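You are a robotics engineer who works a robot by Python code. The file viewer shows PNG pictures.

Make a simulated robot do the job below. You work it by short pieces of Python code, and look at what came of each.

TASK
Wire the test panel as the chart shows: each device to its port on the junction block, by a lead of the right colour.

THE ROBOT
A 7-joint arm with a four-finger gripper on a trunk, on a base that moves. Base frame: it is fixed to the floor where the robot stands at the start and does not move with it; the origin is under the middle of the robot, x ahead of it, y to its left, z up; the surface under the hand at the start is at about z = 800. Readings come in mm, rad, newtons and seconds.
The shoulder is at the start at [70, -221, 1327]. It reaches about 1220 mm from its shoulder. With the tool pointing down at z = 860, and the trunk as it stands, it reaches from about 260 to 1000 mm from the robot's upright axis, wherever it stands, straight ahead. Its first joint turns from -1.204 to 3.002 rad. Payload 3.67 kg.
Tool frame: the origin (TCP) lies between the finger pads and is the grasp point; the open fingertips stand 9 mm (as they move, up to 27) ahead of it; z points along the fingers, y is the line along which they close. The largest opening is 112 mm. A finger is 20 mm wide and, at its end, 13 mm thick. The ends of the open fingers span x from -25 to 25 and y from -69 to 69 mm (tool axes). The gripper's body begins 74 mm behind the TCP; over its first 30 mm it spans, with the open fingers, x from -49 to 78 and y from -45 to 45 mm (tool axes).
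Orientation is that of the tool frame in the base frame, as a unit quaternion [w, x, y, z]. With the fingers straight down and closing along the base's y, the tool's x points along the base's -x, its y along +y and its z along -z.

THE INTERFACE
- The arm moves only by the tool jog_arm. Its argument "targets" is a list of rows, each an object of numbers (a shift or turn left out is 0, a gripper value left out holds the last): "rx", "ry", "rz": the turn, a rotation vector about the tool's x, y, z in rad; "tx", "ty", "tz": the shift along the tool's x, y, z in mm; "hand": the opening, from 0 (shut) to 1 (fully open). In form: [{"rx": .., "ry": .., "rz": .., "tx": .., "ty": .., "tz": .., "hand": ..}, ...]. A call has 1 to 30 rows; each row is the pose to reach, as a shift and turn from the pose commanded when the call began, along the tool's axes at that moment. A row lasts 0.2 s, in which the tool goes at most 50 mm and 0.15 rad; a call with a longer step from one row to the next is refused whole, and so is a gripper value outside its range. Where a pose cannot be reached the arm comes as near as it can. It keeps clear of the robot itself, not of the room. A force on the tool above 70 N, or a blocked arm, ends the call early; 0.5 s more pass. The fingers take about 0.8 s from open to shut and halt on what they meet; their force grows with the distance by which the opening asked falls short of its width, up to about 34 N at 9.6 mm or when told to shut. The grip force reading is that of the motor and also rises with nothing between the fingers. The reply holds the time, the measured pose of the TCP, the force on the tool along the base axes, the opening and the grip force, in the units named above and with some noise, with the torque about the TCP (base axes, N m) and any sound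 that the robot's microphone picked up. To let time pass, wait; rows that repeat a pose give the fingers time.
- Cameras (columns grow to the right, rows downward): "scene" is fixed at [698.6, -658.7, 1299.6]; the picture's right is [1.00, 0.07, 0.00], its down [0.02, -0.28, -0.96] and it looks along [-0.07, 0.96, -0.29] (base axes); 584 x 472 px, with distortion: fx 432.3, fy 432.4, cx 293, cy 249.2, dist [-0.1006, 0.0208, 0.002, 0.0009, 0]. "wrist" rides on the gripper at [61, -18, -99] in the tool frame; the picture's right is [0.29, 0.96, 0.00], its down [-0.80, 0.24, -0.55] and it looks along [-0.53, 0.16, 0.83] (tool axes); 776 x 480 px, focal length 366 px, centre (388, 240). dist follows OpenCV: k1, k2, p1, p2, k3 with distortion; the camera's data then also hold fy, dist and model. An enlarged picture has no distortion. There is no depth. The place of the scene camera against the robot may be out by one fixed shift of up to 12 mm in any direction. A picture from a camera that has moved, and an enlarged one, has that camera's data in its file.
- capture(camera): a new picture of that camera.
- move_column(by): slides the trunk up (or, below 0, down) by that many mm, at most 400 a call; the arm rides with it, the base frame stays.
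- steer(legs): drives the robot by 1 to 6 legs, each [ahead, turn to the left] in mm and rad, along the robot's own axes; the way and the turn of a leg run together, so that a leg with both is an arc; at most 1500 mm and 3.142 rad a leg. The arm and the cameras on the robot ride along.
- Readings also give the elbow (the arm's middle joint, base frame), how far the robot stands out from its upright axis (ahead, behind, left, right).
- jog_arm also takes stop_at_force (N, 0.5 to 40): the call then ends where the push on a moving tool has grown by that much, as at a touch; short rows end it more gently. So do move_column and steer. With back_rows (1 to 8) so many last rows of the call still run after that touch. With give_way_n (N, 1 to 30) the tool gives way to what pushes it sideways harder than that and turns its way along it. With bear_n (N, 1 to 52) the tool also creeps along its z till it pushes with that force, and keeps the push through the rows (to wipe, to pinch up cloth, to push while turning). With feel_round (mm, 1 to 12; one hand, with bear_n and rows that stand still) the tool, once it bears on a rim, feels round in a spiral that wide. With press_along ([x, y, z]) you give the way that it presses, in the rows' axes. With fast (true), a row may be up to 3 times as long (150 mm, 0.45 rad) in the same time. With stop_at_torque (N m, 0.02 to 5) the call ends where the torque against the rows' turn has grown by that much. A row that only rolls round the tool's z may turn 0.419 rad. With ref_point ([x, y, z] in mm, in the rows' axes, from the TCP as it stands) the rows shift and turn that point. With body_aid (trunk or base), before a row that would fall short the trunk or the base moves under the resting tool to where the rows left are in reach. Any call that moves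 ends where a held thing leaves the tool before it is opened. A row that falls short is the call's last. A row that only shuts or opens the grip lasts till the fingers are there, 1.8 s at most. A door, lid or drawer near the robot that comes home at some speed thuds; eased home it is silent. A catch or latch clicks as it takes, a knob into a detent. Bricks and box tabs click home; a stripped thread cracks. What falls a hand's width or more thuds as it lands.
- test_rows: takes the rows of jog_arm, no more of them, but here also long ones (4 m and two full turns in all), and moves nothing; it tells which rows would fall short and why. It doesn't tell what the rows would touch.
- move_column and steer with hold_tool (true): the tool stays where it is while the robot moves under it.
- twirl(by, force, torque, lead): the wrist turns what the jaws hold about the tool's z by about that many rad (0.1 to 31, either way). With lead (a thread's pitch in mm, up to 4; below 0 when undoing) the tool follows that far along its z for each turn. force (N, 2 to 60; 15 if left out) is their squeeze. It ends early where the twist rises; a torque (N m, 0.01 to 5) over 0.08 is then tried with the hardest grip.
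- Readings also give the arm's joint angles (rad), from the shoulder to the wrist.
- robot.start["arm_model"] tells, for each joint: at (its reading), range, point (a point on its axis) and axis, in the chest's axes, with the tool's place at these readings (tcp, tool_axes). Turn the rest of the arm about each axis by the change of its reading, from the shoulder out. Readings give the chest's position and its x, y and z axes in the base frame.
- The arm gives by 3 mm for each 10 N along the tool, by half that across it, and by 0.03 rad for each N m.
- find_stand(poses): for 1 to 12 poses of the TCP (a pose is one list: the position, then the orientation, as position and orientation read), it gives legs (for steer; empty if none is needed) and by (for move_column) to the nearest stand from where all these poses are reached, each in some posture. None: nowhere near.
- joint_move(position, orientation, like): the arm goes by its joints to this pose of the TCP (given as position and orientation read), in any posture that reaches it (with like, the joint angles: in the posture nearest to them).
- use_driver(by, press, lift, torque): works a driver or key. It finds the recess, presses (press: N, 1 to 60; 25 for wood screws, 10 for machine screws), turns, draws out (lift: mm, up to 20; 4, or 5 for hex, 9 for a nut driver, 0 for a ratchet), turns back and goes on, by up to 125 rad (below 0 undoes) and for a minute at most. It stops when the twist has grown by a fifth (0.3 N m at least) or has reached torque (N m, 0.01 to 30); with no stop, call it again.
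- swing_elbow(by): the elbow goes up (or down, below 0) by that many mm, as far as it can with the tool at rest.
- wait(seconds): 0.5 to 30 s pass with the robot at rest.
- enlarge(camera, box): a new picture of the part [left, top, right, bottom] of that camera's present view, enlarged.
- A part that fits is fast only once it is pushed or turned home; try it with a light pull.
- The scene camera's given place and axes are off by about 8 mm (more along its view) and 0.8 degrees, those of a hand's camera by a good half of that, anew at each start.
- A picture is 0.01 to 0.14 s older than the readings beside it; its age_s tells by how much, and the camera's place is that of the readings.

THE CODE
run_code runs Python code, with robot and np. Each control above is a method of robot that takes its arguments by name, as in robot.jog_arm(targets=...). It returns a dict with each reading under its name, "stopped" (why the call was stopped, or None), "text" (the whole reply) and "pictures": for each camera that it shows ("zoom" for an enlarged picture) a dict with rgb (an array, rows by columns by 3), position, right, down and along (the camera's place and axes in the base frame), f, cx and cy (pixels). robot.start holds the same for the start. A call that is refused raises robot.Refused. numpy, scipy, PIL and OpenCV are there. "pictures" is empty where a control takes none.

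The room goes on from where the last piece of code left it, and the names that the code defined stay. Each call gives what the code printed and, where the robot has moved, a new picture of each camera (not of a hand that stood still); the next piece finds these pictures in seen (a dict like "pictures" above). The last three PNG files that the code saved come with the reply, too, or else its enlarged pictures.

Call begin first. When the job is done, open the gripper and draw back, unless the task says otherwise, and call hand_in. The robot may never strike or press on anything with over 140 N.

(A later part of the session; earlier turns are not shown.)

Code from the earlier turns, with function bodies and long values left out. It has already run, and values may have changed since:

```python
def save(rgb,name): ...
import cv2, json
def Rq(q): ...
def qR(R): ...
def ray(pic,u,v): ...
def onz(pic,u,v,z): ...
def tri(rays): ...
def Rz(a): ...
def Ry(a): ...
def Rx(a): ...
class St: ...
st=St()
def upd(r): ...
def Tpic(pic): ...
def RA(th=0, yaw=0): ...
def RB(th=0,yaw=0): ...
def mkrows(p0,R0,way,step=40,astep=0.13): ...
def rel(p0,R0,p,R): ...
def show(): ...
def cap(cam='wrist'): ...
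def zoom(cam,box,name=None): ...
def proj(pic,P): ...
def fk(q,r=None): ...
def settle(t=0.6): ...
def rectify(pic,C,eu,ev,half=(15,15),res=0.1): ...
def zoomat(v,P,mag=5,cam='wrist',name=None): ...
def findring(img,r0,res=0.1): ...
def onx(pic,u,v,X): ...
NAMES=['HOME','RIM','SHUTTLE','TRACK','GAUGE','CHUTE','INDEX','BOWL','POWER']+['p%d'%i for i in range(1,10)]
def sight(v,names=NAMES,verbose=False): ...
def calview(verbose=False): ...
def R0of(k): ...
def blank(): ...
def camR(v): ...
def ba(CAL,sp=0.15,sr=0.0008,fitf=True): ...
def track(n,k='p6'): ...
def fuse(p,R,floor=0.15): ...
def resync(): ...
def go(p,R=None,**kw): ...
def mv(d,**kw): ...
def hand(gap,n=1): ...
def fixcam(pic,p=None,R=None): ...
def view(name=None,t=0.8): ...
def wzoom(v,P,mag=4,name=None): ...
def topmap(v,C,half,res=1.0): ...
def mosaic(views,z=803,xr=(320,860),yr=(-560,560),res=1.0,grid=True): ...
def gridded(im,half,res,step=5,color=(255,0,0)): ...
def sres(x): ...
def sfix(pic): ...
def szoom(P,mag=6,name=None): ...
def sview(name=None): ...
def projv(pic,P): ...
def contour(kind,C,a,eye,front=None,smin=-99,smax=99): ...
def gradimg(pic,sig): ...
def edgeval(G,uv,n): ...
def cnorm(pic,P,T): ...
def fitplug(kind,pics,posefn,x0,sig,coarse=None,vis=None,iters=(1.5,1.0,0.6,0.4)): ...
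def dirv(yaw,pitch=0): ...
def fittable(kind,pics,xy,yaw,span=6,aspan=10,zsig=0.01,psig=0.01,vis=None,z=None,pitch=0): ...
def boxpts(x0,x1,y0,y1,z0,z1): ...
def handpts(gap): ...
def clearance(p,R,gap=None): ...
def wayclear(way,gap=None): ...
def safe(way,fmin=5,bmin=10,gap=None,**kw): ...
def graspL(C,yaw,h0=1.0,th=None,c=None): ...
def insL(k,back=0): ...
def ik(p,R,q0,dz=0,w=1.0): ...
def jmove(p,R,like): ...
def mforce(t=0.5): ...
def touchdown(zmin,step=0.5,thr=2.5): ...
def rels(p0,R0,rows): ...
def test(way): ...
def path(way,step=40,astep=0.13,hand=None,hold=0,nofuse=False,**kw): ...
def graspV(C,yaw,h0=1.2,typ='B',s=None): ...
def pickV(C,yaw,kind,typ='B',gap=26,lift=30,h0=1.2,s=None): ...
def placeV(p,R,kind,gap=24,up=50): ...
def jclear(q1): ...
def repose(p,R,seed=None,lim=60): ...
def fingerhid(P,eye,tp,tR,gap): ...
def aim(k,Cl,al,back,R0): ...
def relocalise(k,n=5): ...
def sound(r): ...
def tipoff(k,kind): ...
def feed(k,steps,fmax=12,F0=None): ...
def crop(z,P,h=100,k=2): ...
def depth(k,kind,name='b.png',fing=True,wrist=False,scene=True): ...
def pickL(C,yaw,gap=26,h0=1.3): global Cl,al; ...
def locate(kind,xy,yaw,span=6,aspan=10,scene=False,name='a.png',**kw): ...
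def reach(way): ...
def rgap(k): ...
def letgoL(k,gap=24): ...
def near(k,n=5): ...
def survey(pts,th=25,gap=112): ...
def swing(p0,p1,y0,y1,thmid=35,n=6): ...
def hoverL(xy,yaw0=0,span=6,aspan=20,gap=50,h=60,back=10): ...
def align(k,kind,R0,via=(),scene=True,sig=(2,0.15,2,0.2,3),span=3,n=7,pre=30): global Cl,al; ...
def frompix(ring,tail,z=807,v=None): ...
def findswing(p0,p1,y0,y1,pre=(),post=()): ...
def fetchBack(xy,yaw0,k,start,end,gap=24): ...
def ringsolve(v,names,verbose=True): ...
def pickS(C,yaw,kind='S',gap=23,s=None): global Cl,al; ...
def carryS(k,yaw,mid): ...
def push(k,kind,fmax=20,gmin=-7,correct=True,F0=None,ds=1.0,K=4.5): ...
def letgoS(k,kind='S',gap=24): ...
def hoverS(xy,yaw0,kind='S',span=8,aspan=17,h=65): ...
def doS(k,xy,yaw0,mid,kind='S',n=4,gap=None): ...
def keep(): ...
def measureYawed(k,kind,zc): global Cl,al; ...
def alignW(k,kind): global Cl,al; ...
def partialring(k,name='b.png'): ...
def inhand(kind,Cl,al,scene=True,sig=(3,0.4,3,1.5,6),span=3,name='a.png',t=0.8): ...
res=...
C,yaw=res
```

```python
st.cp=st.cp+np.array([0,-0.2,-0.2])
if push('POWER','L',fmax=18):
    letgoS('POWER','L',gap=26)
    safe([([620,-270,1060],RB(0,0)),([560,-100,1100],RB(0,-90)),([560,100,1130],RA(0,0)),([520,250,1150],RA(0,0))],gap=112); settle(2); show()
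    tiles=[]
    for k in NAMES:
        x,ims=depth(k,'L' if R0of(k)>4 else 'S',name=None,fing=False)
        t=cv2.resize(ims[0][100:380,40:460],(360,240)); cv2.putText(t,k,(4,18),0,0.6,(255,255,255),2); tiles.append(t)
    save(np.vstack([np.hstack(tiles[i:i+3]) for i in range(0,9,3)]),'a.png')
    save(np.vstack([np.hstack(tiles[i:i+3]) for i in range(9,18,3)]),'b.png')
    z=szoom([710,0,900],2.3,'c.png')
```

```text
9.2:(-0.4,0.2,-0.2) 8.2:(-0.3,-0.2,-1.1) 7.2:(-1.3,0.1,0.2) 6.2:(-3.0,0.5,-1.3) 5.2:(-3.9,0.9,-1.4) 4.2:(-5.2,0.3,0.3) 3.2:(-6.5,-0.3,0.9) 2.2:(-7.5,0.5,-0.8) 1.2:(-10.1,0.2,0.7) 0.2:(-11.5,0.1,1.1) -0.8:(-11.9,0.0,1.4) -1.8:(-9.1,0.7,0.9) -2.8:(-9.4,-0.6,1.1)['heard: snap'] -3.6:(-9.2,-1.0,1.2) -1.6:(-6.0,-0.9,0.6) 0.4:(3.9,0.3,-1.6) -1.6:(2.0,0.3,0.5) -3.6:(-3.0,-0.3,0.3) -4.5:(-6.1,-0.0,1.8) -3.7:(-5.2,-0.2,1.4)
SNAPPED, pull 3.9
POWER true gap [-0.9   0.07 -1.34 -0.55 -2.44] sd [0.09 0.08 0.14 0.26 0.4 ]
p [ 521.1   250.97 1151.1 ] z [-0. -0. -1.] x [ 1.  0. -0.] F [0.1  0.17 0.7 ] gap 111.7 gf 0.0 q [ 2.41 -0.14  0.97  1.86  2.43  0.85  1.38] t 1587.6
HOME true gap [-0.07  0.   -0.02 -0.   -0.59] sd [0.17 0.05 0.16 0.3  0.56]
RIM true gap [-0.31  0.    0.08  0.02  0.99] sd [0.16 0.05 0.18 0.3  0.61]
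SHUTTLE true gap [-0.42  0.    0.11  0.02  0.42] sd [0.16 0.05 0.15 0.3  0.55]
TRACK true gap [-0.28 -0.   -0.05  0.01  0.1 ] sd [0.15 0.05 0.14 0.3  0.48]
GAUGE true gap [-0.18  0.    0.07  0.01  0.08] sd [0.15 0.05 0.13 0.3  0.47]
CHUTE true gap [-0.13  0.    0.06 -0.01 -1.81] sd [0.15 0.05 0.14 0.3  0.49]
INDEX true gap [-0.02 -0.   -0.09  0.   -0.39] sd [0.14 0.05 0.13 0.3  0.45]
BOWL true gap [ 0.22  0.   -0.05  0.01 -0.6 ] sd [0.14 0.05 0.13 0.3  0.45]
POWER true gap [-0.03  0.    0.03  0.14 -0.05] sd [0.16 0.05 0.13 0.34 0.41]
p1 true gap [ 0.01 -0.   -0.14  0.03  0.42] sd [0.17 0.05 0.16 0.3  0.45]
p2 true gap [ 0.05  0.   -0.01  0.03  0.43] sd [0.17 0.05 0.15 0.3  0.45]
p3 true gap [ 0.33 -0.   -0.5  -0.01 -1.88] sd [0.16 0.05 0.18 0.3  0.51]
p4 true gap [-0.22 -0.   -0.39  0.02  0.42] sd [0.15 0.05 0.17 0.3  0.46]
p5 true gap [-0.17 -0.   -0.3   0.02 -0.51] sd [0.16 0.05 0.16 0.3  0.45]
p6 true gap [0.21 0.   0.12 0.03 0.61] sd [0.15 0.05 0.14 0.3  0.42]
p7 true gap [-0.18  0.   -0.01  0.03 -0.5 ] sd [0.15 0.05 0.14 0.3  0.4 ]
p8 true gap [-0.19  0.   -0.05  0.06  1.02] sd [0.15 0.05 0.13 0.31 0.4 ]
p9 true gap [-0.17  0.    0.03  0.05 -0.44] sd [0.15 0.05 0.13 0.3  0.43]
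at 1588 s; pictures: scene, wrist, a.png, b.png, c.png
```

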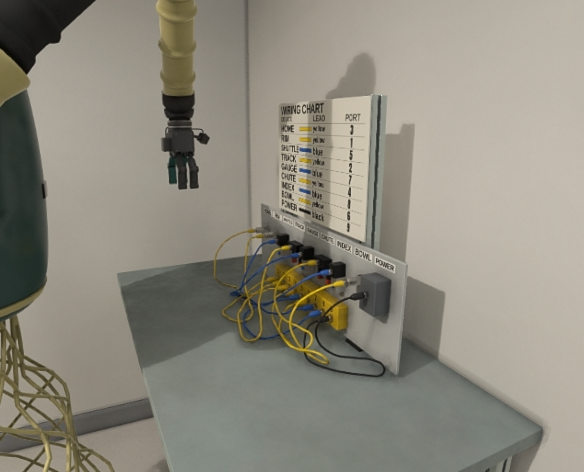

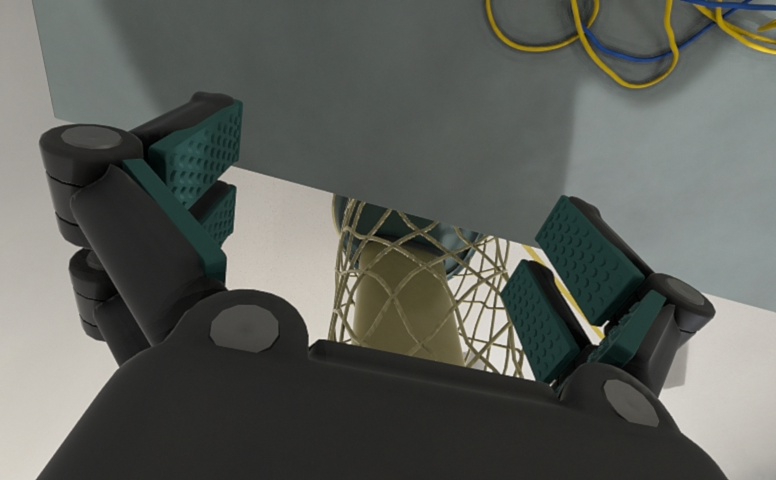

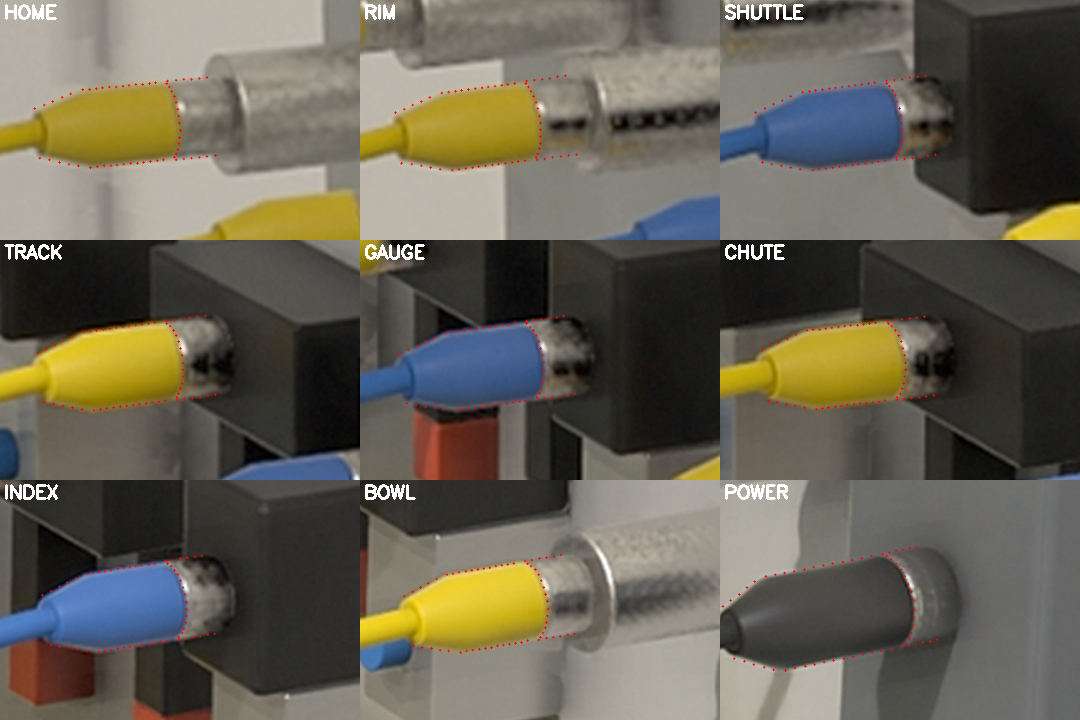

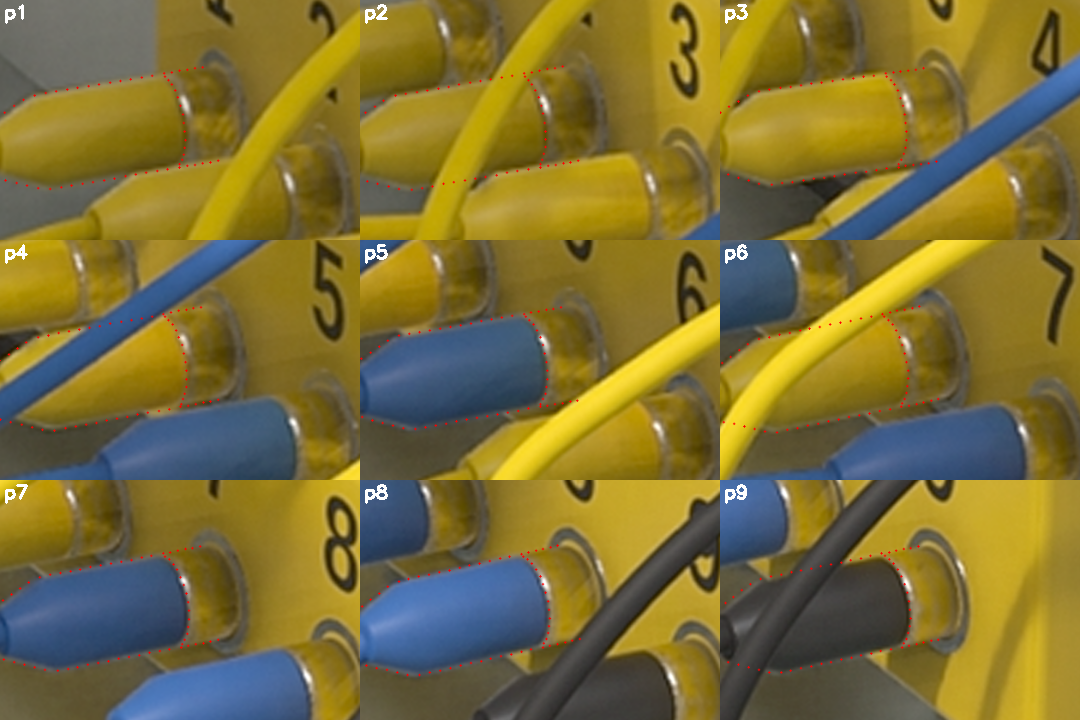

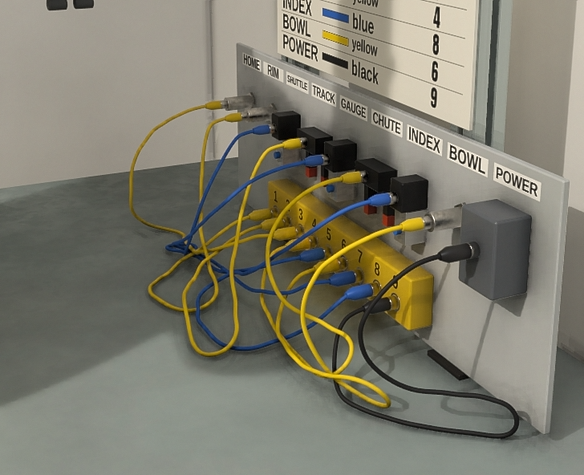

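```python
ims=[]
for p,n in (([580,150,1060],'a.png'),([600,-110,1060],'b.png')):
    if safe([(p,RA(50,0))],fmin=60,bmin=60):
        v=view(); zoom('wrist',[170,0,650,297],n)
safe([([560,100,1130],RA(10,0)),([480,250,1170],RA(0,0))]); settle(5); show()
gaps={k:round(float(depth(k,'L' if R0of(k)>4 else 'S',name=None,fing=False)[0][0]),1) for k in NAMES}; print(gaps)
z=szoom([710,0,900],2.3,'c.png')
```

```text
p [ 480.83  251.82 1169.6 ] z [ 0.  0. -1.] x [ 1. -0.  0.] F [-0.25 -0.43 -0.3 ] gap 111.7 gf 0.1 q [ 2.28 -0.04  1.16  1.93  2.19  1.01  1.64] t 1603.5
HOME true gap [-0.08  0.   -0.02  0.   -0.54] sd [0.17 0.05 0.16 0.3  0.56]
RIM true gap [-0.35  0.    0.06  0.02  0.96] sd [0.16 0.05 0.18 0.3  0.61]
SHUTTLE true gap [-0.47  0.    0.09  0.02  0.38] sd [0.16 0.05 0.15 0.3  0.55]
TRACK true gap [-0.25 -0.   -0.03  0.01  0.17] sd [0.15 0.05 0.14 0.3  0.49]
GAUGE true gap [-0.16  0.    0.04  0.01 -0.  ] sd [0.15 0.05 0.14 0.3  0.49]
CHUTE true gap [-0.13  0.    0.06 -0.01 -1.83] sd [0.15 0.05 0.14 0.3  0.49]
INDEX true gap [-0.02 -0.   -0.07  0.   -0.33] sd [0.14 0.05 0.13 0.3  0.45]
BOWL true gap [ 0.22  0.   -0.05  0.01 -0.59] sd [0.14 0.05 0.13 0.3  0.45]
POWER true gap [-0.03  0.    0.06  0.14  0.03] sd [0.16 0.05 0.13 0.34 0.41]
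p1 true gap [-0.01 -0.   -0.12  0.03  0.42] sd [0.17 0.05 0.15 0.3  0.45]
p2 true gap [ 0.09  0.   -0.02  0.03  0.42] sd [0.17 0.05 0.15 0.3  0.45]
p3 true gap [ 0.31 -0.   -0.43 -0.01 -1.73] sd [0.16 0.05 0.18 0.3  0.5 ]
p4 true gap [-0.22 -0.   -0.4   0.02  0.32] sd [0.15 0.05 0.17 0.3  0.46]
p5 true gap [-0.17 -0.   -0.32  0.02 -0.52] sd [0.16 0.05 0.16 0.3  0.44]
p6 true gap [0.22 0.   0.14 0.03 0.7 ] sd [0.15 0.05 0.15 0.3  0.43]
p7 true gap [-0.18  0.   -0.01  0.03 -0.5 ] sd [0.15 0.05 0.14 0.3  0.4 ]
p8 true gap [-0.2  -0.   -0.11  0.06  0.95] sd [0.15 0.05 0.14 0.31 0.41]
p9 true gap [-0.18  0.    0.03  0.05 -0.31] sd [0.15 0.05 0.13 0.3  0.44]
{'HOME': -0.1, 'RIM': -0.3, 'SHUTTLE': -0.5, 'TRACK': -0.3, 'GAUGE': -0.2, 'CHUTE': -0.1, 'INDEX': -0.0, 'BOWL': 0.2, 'POWER': -0.0, 'p1': -0.0, 'p2': 0.1, 'p3': 0.3, 'p4': -0.2, 'p5': -0.2, 'p6': 0.2, 'p7': -0.2, 'p8': -0.2, 'p9': -0.2}
at 1604 s; pictures: scene, wrist, a.png, b.png, c.png
```

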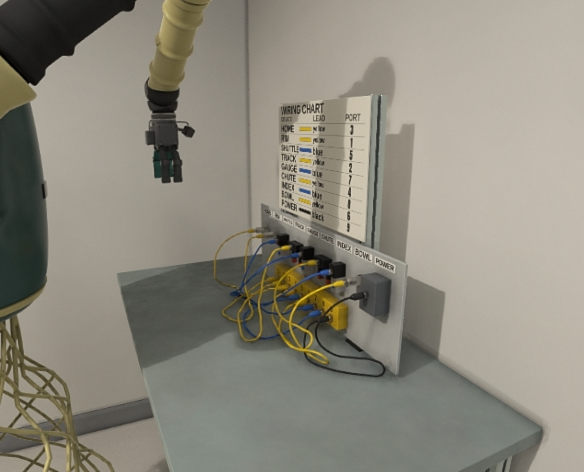

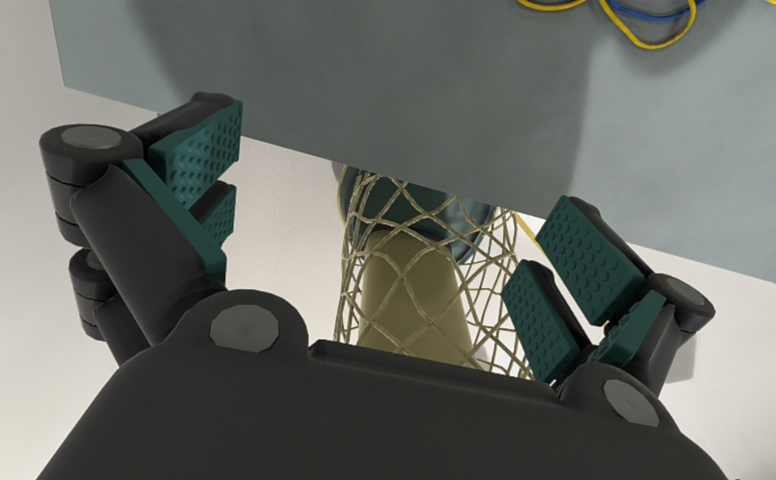

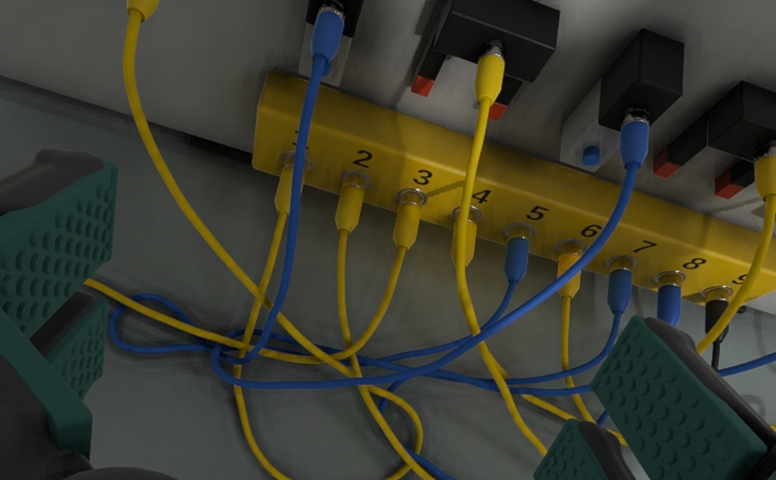

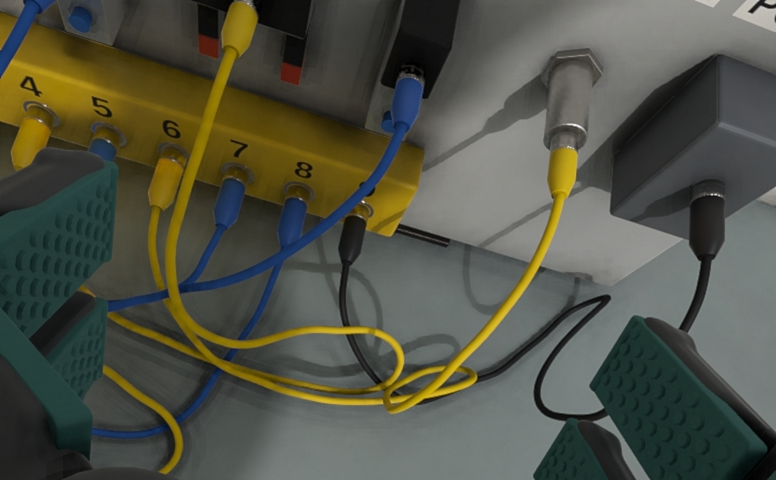

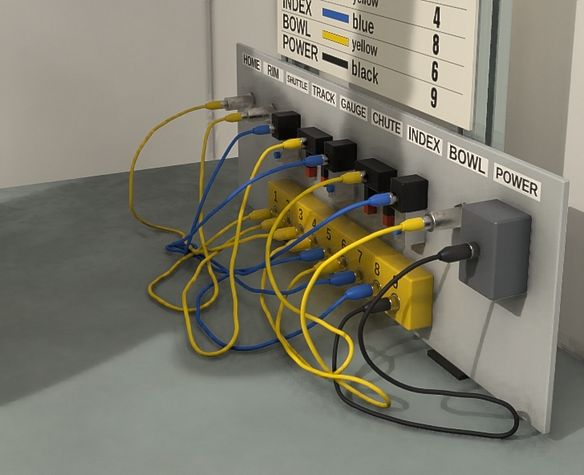

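Request:
hand_in()

```text
Handed in.
```

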